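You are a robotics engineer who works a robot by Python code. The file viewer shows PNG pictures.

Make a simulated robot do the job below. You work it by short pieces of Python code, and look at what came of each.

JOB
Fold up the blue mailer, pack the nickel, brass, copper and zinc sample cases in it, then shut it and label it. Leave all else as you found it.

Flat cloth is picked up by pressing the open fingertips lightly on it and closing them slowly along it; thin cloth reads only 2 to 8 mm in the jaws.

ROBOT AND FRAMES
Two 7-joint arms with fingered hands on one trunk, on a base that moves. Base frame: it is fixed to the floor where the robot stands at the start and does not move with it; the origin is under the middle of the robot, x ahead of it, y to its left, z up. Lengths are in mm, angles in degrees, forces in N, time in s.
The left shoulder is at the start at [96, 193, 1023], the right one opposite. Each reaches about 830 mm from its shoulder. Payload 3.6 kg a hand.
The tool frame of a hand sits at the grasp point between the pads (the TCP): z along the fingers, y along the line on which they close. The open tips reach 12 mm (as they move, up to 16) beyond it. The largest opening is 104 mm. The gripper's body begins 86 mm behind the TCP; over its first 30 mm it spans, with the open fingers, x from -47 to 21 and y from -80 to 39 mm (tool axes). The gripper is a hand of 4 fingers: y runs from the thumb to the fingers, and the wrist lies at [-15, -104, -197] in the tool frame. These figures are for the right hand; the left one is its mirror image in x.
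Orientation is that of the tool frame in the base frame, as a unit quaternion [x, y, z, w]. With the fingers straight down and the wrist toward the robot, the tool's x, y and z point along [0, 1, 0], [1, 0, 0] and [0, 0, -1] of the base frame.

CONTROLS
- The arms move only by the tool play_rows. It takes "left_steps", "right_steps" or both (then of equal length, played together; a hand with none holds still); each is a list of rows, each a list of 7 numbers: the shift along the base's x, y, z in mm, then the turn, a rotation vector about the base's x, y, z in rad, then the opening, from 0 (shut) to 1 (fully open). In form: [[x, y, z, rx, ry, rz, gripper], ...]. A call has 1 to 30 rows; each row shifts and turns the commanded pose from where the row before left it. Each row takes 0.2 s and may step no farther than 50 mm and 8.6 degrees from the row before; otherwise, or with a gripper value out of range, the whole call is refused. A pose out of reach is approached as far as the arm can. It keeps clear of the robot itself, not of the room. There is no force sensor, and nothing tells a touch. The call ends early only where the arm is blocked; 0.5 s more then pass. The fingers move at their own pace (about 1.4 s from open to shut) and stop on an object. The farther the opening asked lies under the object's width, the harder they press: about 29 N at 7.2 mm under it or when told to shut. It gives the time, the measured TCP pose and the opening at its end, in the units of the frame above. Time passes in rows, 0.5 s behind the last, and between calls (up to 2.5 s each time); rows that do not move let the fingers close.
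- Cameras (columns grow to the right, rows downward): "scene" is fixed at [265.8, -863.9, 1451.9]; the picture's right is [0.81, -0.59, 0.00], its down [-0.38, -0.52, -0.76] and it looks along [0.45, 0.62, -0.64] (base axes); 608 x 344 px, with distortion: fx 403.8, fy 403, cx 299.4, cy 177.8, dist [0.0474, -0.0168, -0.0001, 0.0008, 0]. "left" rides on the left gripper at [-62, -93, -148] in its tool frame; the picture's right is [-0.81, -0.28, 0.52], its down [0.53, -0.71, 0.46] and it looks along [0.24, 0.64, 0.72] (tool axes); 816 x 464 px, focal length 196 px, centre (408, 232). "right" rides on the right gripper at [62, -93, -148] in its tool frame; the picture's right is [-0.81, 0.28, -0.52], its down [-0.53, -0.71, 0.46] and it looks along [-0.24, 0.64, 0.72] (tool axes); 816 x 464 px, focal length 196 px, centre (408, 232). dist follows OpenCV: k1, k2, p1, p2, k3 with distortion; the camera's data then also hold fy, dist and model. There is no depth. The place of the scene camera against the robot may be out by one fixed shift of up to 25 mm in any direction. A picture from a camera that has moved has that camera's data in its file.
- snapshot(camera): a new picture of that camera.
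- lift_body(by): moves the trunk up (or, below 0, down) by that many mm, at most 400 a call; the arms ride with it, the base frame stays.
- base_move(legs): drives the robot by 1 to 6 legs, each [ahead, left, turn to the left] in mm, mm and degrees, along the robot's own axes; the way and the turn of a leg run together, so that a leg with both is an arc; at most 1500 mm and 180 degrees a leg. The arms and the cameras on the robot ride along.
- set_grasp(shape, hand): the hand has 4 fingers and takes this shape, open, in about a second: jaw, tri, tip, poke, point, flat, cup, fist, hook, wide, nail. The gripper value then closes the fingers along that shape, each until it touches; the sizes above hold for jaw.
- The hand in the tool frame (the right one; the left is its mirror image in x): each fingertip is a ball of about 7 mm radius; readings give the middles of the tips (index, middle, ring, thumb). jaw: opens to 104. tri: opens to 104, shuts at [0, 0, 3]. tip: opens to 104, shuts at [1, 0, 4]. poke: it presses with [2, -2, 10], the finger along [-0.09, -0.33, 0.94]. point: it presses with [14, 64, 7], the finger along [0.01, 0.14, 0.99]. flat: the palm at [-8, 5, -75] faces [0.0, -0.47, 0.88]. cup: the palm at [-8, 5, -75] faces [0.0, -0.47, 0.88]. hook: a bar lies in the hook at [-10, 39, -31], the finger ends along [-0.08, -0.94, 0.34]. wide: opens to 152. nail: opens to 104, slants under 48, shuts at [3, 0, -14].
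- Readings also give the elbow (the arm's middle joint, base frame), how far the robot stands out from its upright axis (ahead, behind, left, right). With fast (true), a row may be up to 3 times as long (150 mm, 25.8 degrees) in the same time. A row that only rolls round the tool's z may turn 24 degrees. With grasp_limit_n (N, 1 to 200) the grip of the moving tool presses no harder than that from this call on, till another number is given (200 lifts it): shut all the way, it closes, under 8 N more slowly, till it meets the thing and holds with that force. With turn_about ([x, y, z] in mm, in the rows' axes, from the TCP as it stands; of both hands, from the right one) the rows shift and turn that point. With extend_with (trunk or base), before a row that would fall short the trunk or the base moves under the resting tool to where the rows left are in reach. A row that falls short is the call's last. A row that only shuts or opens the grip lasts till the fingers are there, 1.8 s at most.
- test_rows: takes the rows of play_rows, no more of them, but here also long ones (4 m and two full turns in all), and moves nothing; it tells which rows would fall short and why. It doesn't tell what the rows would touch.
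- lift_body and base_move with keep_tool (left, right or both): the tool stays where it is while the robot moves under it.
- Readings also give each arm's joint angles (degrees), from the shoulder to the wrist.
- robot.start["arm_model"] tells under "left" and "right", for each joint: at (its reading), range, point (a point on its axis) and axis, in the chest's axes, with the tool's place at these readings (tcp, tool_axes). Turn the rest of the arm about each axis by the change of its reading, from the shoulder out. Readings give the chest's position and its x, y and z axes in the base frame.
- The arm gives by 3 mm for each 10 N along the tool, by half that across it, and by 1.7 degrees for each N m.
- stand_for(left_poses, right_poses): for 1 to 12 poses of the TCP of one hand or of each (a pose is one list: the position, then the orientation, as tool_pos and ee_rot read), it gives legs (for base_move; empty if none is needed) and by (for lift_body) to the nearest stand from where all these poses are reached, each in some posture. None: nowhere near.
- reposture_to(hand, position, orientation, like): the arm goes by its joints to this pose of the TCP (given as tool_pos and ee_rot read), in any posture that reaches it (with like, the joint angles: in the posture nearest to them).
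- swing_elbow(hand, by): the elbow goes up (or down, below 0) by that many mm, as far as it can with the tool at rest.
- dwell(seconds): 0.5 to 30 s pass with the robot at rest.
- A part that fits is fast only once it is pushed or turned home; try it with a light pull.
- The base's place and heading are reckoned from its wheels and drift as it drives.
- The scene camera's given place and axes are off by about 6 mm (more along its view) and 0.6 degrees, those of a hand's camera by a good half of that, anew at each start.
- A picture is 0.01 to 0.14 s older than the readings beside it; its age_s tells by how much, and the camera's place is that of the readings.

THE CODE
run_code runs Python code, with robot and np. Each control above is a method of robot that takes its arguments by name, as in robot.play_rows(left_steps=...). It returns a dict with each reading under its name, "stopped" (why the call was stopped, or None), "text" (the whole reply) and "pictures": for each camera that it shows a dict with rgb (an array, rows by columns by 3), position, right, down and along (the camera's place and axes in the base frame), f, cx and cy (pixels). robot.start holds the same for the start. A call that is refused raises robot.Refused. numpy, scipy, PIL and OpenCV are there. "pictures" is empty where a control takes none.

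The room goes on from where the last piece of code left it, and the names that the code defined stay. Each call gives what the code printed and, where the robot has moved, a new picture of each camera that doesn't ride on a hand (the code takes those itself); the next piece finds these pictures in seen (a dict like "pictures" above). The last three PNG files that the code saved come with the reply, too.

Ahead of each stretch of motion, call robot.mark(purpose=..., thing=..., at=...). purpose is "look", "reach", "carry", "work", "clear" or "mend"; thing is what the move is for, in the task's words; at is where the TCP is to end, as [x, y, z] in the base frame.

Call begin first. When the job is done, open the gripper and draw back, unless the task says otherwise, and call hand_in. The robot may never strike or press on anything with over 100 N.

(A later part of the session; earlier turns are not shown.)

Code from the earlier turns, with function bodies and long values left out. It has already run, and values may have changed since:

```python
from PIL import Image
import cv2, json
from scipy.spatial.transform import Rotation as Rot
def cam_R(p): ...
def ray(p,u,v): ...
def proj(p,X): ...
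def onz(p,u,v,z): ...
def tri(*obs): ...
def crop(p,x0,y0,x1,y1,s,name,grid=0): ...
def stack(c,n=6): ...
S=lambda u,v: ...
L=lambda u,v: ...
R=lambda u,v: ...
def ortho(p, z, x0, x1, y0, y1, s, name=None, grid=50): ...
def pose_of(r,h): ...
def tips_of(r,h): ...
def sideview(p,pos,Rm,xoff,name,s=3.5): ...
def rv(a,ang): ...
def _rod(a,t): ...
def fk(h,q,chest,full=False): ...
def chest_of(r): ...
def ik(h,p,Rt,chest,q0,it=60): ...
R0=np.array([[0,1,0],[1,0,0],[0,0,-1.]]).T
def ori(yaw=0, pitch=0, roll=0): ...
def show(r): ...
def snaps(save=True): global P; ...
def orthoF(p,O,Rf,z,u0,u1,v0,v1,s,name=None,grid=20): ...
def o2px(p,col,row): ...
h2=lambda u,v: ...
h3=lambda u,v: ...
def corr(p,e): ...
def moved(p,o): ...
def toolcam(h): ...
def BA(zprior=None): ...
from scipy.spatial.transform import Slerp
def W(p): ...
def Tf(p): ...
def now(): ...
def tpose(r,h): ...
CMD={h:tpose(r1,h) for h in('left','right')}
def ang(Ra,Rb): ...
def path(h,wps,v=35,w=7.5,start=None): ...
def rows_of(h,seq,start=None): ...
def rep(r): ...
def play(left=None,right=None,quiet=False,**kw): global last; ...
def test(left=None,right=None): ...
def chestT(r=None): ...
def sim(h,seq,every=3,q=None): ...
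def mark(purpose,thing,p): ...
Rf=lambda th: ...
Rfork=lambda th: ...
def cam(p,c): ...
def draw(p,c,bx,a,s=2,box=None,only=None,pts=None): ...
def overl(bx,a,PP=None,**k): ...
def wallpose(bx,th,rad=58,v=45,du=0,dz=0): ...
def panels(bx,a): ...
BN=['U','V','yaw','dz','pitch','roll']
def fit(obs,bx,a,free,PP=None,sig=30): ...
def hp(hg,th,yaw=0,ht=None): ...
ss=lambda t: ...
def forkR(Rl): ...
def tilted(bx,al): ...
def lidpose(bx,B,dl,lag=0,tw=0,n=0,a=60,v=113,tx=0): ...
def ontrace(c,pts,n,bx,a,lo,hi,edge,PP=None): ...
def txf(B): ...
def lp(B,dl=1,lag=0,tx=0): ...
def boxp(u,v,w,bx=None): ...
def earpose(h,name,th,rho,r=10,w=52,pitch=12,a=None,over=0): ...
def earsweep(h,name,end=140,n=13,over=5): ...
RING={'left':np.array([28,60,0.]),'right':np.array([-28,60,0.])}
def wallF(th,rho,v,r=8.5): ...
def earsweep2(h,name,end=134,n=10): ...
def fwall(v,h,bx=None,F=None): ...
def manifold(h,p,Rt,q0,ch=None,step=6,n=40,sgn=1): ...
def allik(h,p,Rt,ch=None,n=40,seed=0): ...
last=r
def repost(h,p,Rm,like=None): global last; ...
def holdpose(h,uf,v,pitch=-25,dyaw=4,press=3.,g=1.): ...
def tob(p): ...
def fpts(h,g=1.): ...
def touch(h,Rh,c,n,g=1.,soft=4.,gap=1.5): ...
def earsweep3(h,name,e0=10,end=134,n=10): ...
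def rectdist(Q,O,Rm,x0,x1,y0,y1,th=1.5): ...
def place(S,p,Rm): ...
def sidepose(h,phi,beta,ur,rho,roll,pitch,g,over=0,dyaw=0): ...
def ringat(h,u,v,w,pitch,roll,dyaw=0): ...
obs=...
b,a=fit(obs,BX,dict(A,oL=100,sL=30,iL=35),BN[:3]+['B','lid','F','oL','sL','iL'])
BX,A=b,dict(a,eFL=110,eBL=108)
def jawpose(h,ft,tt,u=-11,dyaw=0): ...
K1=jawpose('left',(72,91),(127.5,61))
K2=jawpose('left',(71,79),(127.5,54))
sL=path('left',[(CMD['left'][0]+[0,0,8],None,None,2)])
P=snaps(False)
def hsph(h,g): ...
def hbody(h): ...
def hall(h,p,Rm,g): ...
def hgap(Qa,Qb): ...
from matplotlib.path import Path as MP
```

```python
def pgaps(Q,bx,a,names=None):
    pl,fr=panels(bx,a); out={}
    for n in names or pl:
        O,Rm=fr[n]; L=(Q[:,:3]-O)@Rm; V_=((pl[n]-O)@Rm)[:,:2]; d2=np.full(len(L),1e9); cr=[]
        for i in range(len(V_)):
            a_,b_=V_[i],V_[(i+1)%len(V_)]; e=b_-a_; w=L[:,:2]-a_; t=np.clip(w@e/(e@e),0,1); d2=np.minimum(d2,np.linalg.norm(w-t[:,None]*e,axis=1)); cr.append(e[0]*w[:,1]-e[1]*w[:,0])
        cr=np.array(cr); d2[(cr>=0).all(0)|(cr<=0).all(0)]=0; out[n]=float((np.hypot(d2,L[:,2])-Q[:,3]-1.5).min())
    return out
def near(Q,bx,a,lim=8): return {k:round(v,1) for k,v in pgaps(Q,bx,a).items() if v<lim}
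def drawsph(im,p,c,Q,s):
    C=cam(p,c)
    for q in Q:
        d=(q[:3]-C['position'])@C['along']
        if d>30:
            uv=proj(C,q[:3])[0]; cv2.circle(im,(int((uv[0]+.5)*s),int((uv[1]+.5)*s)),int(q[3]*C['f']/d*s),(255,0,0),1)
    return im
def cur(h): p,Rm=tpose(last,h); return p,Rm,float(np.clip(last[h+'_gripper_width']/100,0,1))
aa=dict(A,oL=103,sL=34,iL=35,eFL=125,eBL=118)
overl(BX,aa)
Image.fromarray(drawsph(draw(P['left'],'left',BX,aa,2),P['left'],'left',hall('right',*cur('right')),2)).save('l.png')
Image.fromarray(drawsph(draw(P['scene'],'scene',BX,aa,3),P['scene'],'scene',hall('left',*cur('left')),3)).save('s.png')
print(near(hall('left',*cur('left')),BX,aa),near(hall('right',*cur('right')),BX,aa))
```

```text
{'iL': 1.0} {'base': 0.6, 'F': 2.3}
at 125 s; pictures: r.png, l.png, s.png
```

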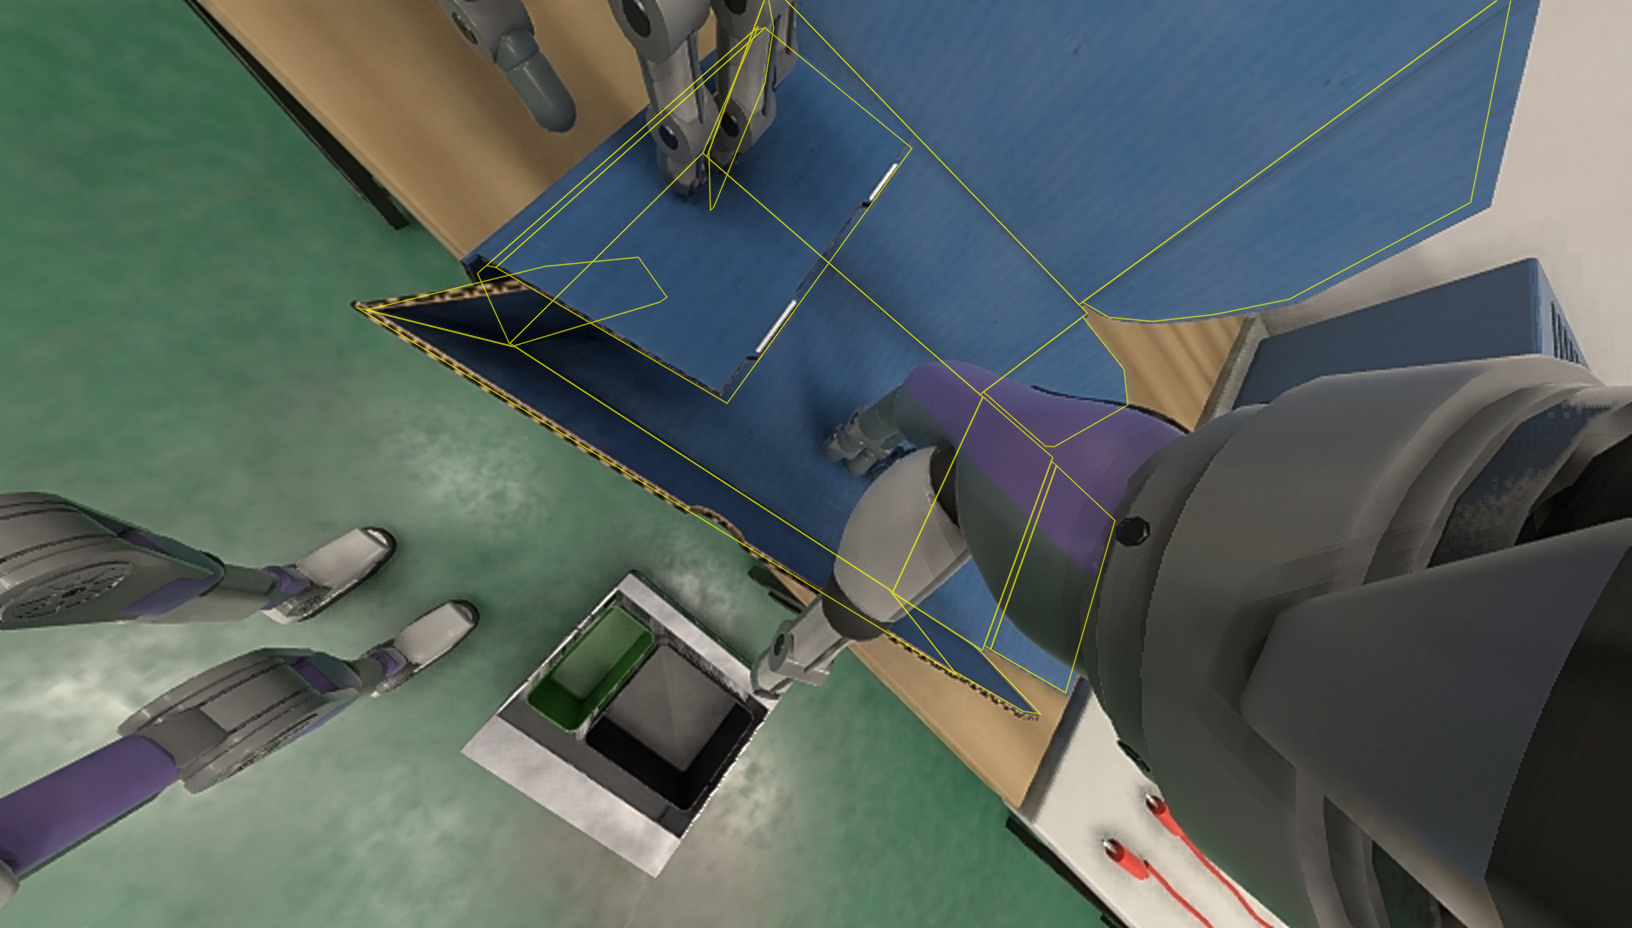

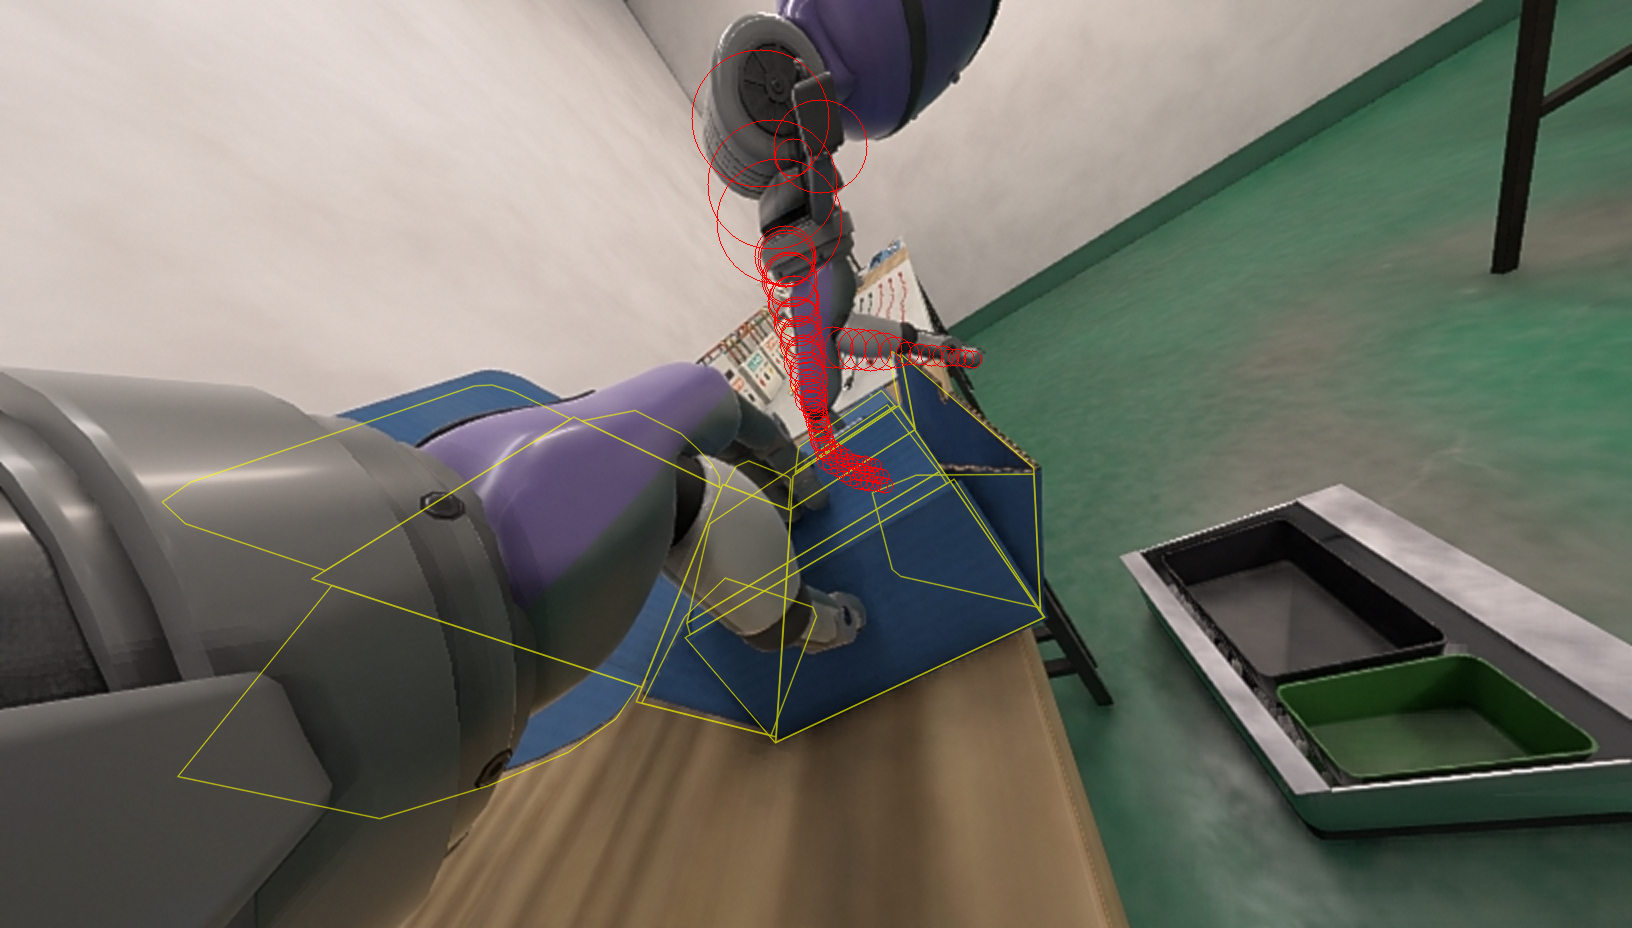

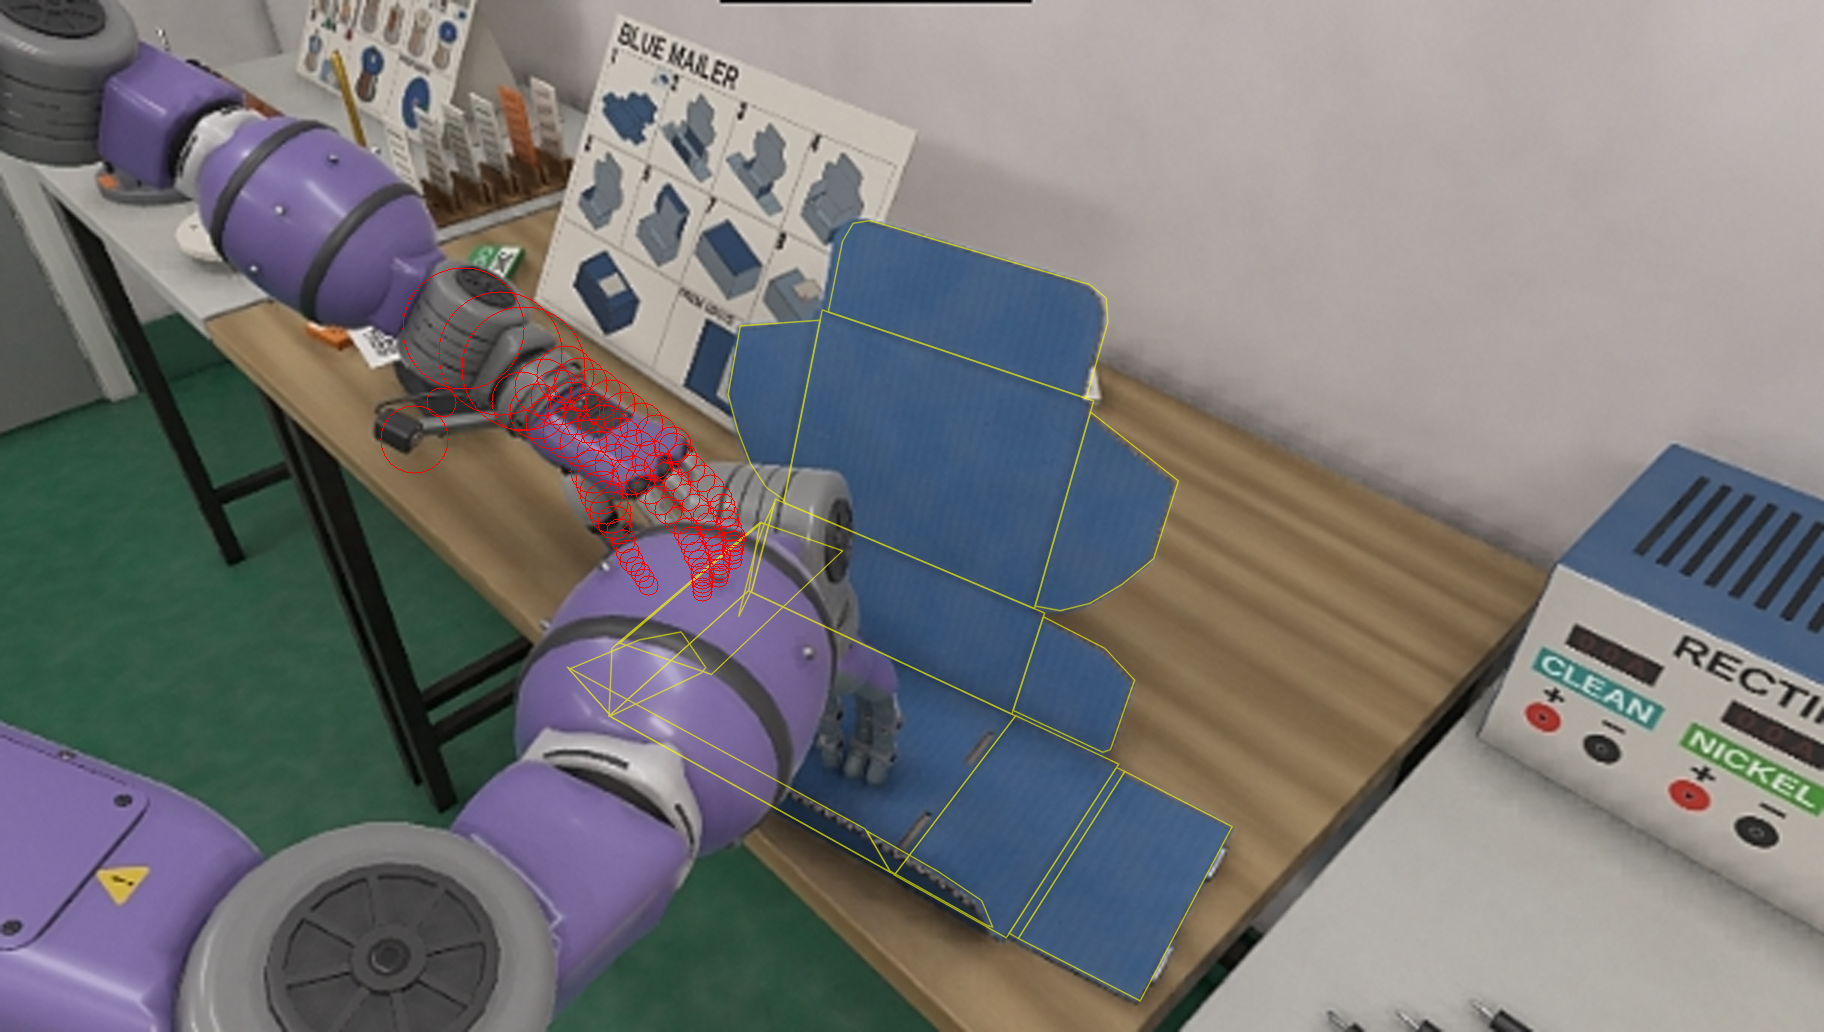

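```python
A.update(oL=101.5,sL=34.5,iL=35,eFL=128,eBL=118,F=70)
def rpose(idx,tt,roll=0,dyaw=0):
    """right hand: index tip at box (u,v,z), thumb tip at (u,z)"""
    d=np.array([idx[0]-tt[0],(idx[2]-tt[1])/np.cos(np.radians(roll))]); g=float(np.clip((np.hypot(*d)-15.5)/103.5,0,1)); pitch=np.degrees(np.arctan2(d[1],d[0]))+.5
    Rh=rv([0,0,1],BX[2]+dyaw)@rv([1,0,0],roll)@rv([0,1,0],-pitch)@R0
    return boxp(*idx)-Rh@[6,7.5+51.5*g,3.5],Rh,g
R1=rpose((-50,56,108),(-121,70),-4); R2=rpose((-50,56,91),(-119,53),-4)
sR=path('right',[(*rpose((-30,-42,45),(-131,75)),3),(*rpose((-42,-22,98),(-126,80)),4),(*rpose((-50,25,113),(-122,76),-3),3),(*R1,2),(*R2,2)])
QL=hall('left',*cur('left'))
for s_ in sR:
    Q=hall('right',*s_); print(tob(s_[0]).round(),round(s_[2],2),'hand',round(hgap(Q,QL),1),near(Q,BX,A))
test(right=sR); _=sim('right',sR,4)
```

```text
[-82. -48.  43.] 0.96 hand 87.8 {'base': 6.2, 'F': 3.9}
[-80. -48.  53.] 0.91 hand 89.3 {}
[-79. -48.  63.] 0.87 hand 92.0 {}
[-80. -46.  72.] 0.82 hand 92.8 {}
[-81. -42.  80.] 0.77 hand 89.0 {}
[-83. -35.  88.] 0.73 hand 83.8 {}
[-84. -28.  92.] 0.68 hand 77.7 {}
[-86. -16.  95.] 0.66 hand 67.0 {}
[-87.   1.  97.] 0.65 hand 52.6 {}
[-87.  18.  98.] 0.63 hand 39.6 {}
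[-87.  37.  96.] 0.63 hand 25.6 {}
[-87.  49.  92.] 0.63 hand 19.4 {'iL': 7.4}
[-87.  49.  86.] 0.62 hand 19.2 {'iL': 0.9}
[-86.  49.  75.] 0.61 hand 19.0 {'iL': -7.7}
TEST: every row is in reach
right fingertips at the last pose, as now bent (base frame): [[499.0, -321.0, 900.0], [506.0, -337.0, 902.0], [511.0, -352.0, 905.0], [406.0, -368.0, 845.0]]
   right 0 [  24. -156.   43.] [71, 55, -61, 94, 62, -71, 20] e 0 0 mg 44 el [-251. -307.  301.] wr [   5. -176.  265.]
   right 4 [  23. -150.   80.] [64, 68, -59, 112, 50, -52, 34] e 0 0 mg 32 el [-307. -345.  328.] wr [ -70. -186.  281.]
   right 8 [   8. -109.   97.] [40, 71, -49, 127, 0, -40, 69] e 0 0 mg 17 el [-357. -353.  315.] wr [-158. -157.  239.]
   right 12 [ -2. -63.  86.] [31, 61, -46, 129, -17, -45, 70] e 0 0 mg 15 el [-366. -328.  261.] wr [-183. -110.  208.]
   right 13 [ -1. -63.  75.] [30, 60, -45, 127, -19, -44, 71] e 0 0 mg 17 el [-370. -324.  254.] wr [-183. -110.  197.]
at 127 s; pictures: scene
```

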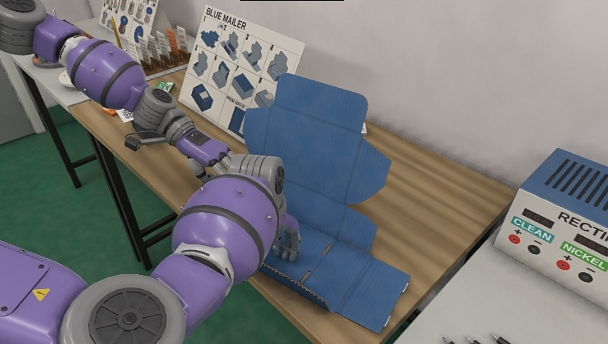

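```python
R1=rpose((-45,56,109),(-121,71),-4); R2=rpose((-45,56,93.5),(-119,56),-4)
sR=path('right',[(*rpose((-30,-42,45),(-131,75)),2),(*rpose((-42,-22,98),(-126,80)),4),(*rpose((-47,25,113),(-122,76),-3),3),(*R1,2),(*R2,2)])
def lpose(idx,dyaw=-15,tilt=20,g=1.):
    Rh=ori(BX[2]+dyaw,0,-(90-tilt)); return boxp(*idx)-Rh@[-6,7.5+51.5*g,3.5],Rh,g
Lf=lpose((88,97,52)); print('thumb',tob(Lf[0]+Lf[1]@[0,-60,2.5]).round(1),'ring',tob(Lf[0]+Lf[1]@RING['left']).round(1))
Af=dict(A,oL=90,sL=45,iL=45,eFL=90,eBL=90,F=87,B=87)
print(near(hall('left',*Lf),BX,Af,12))
Lp=lpose((122,97,52)); print(near(hall('left',*Lp),BX,A,15))
c0=CMD['left']; R_mid=Slerp([0,1],Rot.from_matrix([c0[1],Lp[1]]))
sL=path('left',[(c0[0]+boxp(0,18,30)-boxp(0,0,0),R_mid(.1).as_matrix(),.65,2),(boxp(20,185,92),R_mid(.55).as_matrix(),1.,6),(lpose((126,150,62))[0],R_mid(.93).as_matrix(),1.,5),(*Lp,3)])
QR=hall('right',*R2)
for s_ in sL:
    Q=hall('left',*s_); print(tob(s_[0]).round(),'hand',round(hgap(Q,QR),1),'low',(Q[:,2]-Q[:,3]).min().round(),near(Q,BX,A))
test(left=sL+[Lf]); _=sim('left',sL,4)
```

```text
thumb [-26.2 130.7  46.7] ring [ 92.8 111.2  21.2]
{'eFL': 7.3, 'B': 0.2, 'eBL': 6.0, 'oL': 4.4}
{'B': 7.6, 'eBL': 12.3, 'oL': 12.8, 'lid': 11.2, 'wL': 11.1}
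[-12. 109.  97.] hand 18.8 low 72.0 {}
[-11. 118. 107.] hand 25.7 low 79.0 {}
[ -8. 130. 107.] hand 38.0 low 77.0 {}
[ -3. 145. 105.] hand 54.0 low 73.0 {}
[  3. 160. 102.] hand 71.9 low 70.0 {}
[  9. 173.  99.] hand 89.6 low 66.0 {}
[ 15. 182.  96.] hand 105.0 low 63.0 {}
[ 20. 185.  92.] hand 116.3 low 60.0 {}
[ 27. 183.  87.] hand 126.7 low 58.0 {}
[ 39. 180.  79.] hand 140.7 low 54.0 {}
[ 52. 177.  71.] hand 142.2 low 50.0 {'wL': 5.7}
[ 64. 173.  63.] hand 139.0 low 40.0 {'wL': 3.0}
[ 70. 170.  58.] hand 135.1 low 29.0 {}
[ 72. 161.  53.] hand 127.0 low 23.0 {}
[ 71. 141.  50.] hand 109.3 low 18.0 {}
[ 66. 117.  48.] hand 88.5 low 14.0 {'B': 7.6}
TEST: every row is in reach
left fingertips at the last pose, as now bent (base frame): [[568.0, -243.0, 851.0], [568.0, -237.0, 835.0], [567.0, -228.0, 821.0], [506.0, -247.0, 845.0]]
   left 0 [58. 12. 97.] [106, 21, -118, 82, 11, 11, 74] e 0 0 mg 29 el [-98. 404. 375.] wr [ 34. 192. 228.]
   left 4 [ 61.  65. 102.] [96, 33, -106, 85, 5, 13, 92] e 0 0 mg 41 el [-131.  464.  337.] wr [ 28. 260. 206.]
   left 8 [80. 93. 87.] [85, 36, -97, 81, 14, 15, 100] e 0 0 mg 50 el [-157.  479.  295.] wr [ 23. 296. 162.]
   left 12 [125.  90.  58.] [79, 29, -93, 67, 30, 16, 107] e 0 0 mg 52 el [-157.  444.  262.] wr [ 36. 288. 114.]
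   left 15 [132.  37.  48.] [77, 21, -90, 61, 37, 13, 103] e 0 0 mg 44 el [-152.  399.  244.] wr [ 36. 232. 101.]
at 129 s; pictures: scene
```

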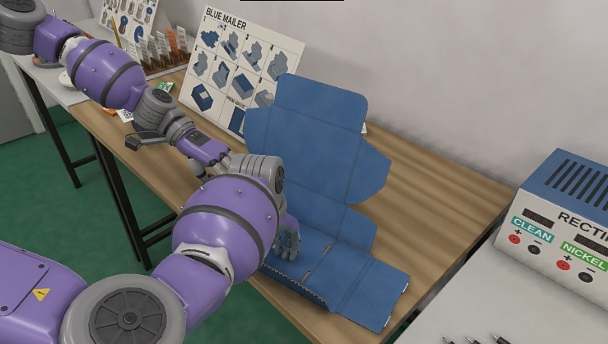

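```python
mark('reach','left inner wall of the blue mailer',sR[-1][0])
r=play(right=sR)
print(tob(Tf(tips_of(last,'right'))).round(1))
P=snaps(False); overl(BX,A)
```

```text
t 132.5 stopped: None
  left [59.6  3.1 84.9] err [-1.  -0.9  7.7] 1.3deg w 47.2 jaw q [106, 19, -118, 80, 15, 12, 66]
    tips [[59.4, -26.5, 95.1], [76.7, -23.2, 94.2], [92.2, -17.7, 98.7], [53.9, 29.3, 68.6]]
  right [ -0.4 -62.2  81.2] err [-1.8 -0.1  3.1] 0.4deg w 68.6 jaw q [33, 61, -47, 128, -15, -46, 69]
    tips [[35.6, -47.3, 97.0], [39.0, -63.0, 99.3], [41.9, -79.1, 102.5], [-34.7, -71.9, 58.8]]
  text: ["right joints allow a turn about the tool's z of: [140.0, -50.0]"]
[[ -46.6   55.9   97. ]
 [ -46.7   39.9   99.3]
 [ -47.3   23.4  102.5]
 [-120.5   47.1   58.8]]
at 133 s; pictures: scene, s.png, l.png, r.png
```

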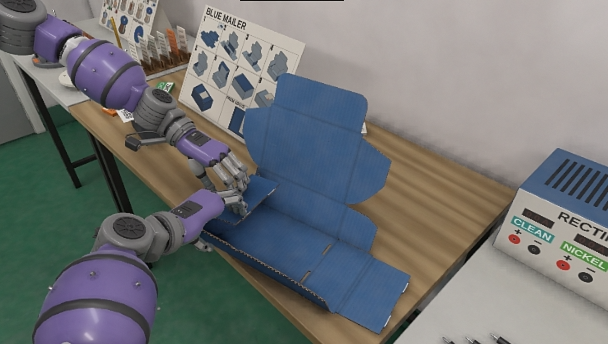

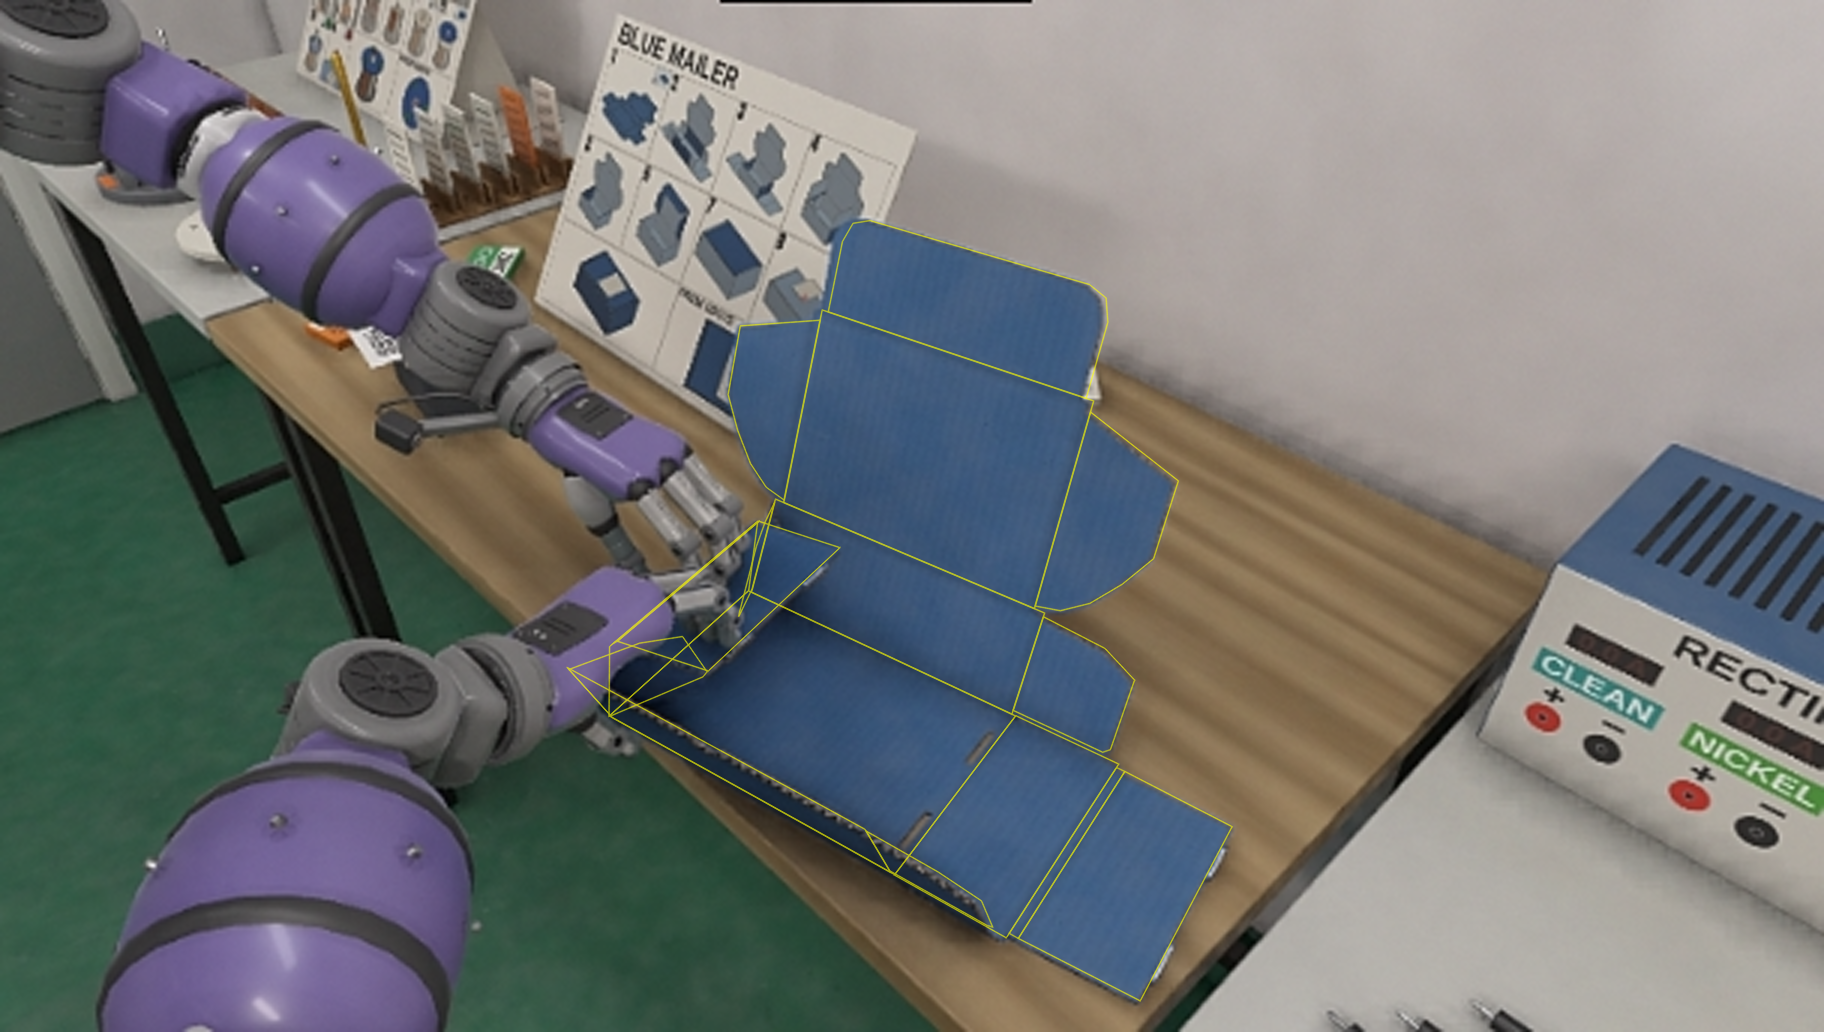

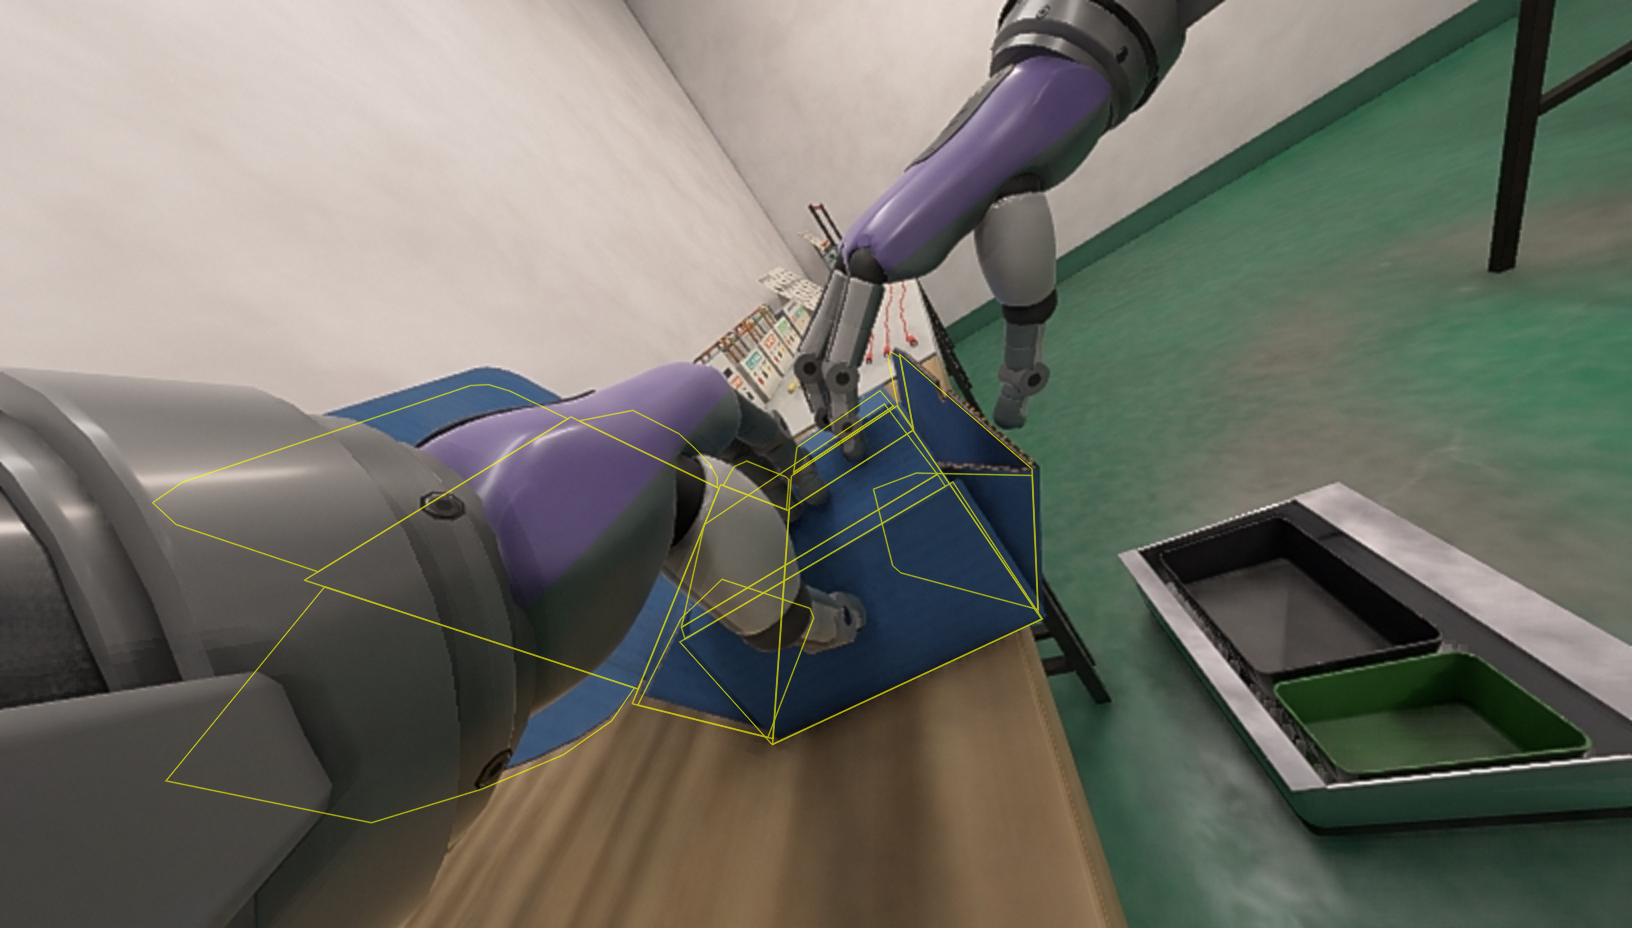

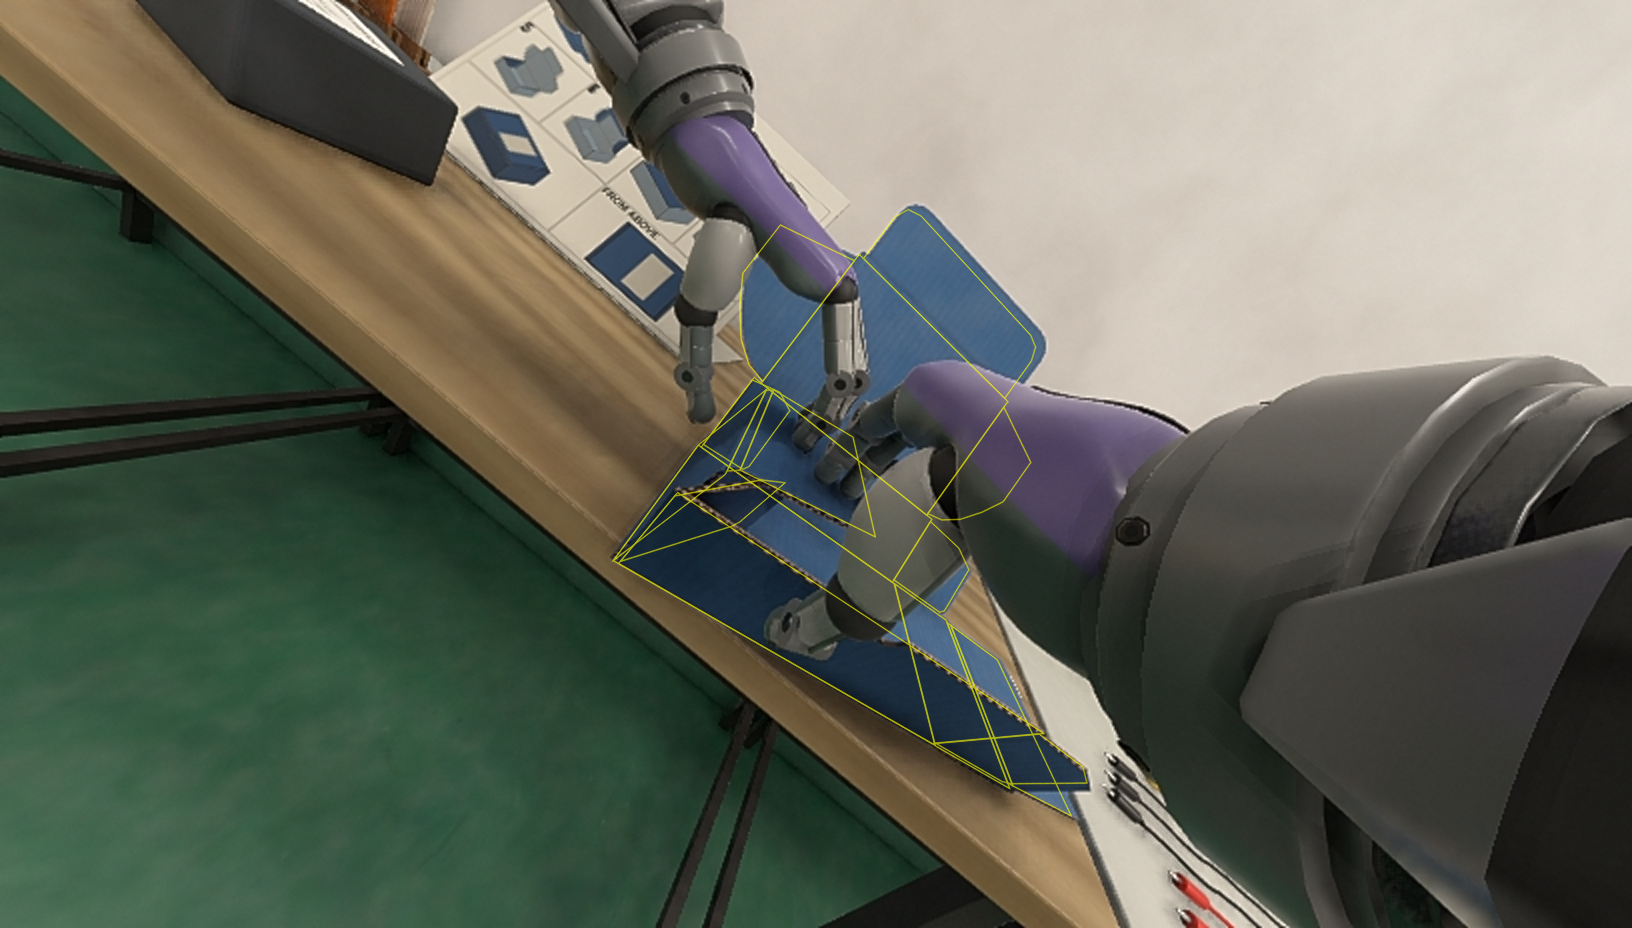

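```python
Lp=lpose((121,93,52)); Lf=lpose((88,93,52))
c0=CMD['left']; R_mid=Slerp([0,1],Rot.from_matrix([c0[1],Lp[1]]))
sL=path('left',[(c0[0]+boxp(0,16,30)-boxp(0,0,0),R_mid(.1).as_matrix(),.65,2),(boxp(18,188,78),R_mid(.55).as_matrix(),1.,6),(lpose((125,155,55))[0],R_mid(.93).as_matrix(),1.,5),(*Lp,3)])
print([near(hall('left',*s_),BX,A) for s_ in sL])
sR=path('right',[(CMD['right'][0]+[0,0,-2.5],None,None,1)])
mark('reach','back wall of the blue mailer',sL[-1][0])
r=play(left=sL,right=sR)
print(tob(Tf(tips_of(last,'right'))).round(1),tob(Tf(tips_of(last,'left'))).round(1))
P=snaps(False); overl(BX,A)
```

```text
[{}, {}, {}, {}, {}, {}, {}, {}, {}, {}, {}, {}, {}, {}, {}, {'B': 6.7}]
t 136.2 stopped: None
  left [132.8  33.5  49.8] err [0.5 0.3 2.2] 0.3deg w 103.5 jaw q [79, 20, -95, 62, 50, 14, 94]
    tips [[190.6, 25.5, 54.4], [191.8, 31.1, 37.3], [193.0, 39.3, 24.5], [73.2, 34.4, 49.5]]
  right [  1.8 -62.6  79.1] err [ 0.3 -0.5  3.5] 0.6deg w 68.4 jaw q [33, 61, -47, 128, -16, -46, 69]
    tips [[37.7, -47.7, 95.1], [41.3, -64.1, 96.1], [44.0, -79.6, 100.6], [-32.4, -72.4, 56.6]]
  text: ["left joints allow a turn about the tool's z of: [30.0, -100.0]", "right joints allow a turn about the tool's z of: [140.0, -50.0]"]
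[[ -44.6   55.1   95.1]
 [ -44.6   38.3   96.1]
 [ -45.4   22.6  100.6]
 [-118.4   46.2   56.6]] [[120.5  93.3  54.4]
 [122.9  98.5  37.3]
 [125.9 106.3  24.5]
 [  7.9 127.5  49.5]]
at 136 s; pictures: scene, s.png, l.png, r.png
```

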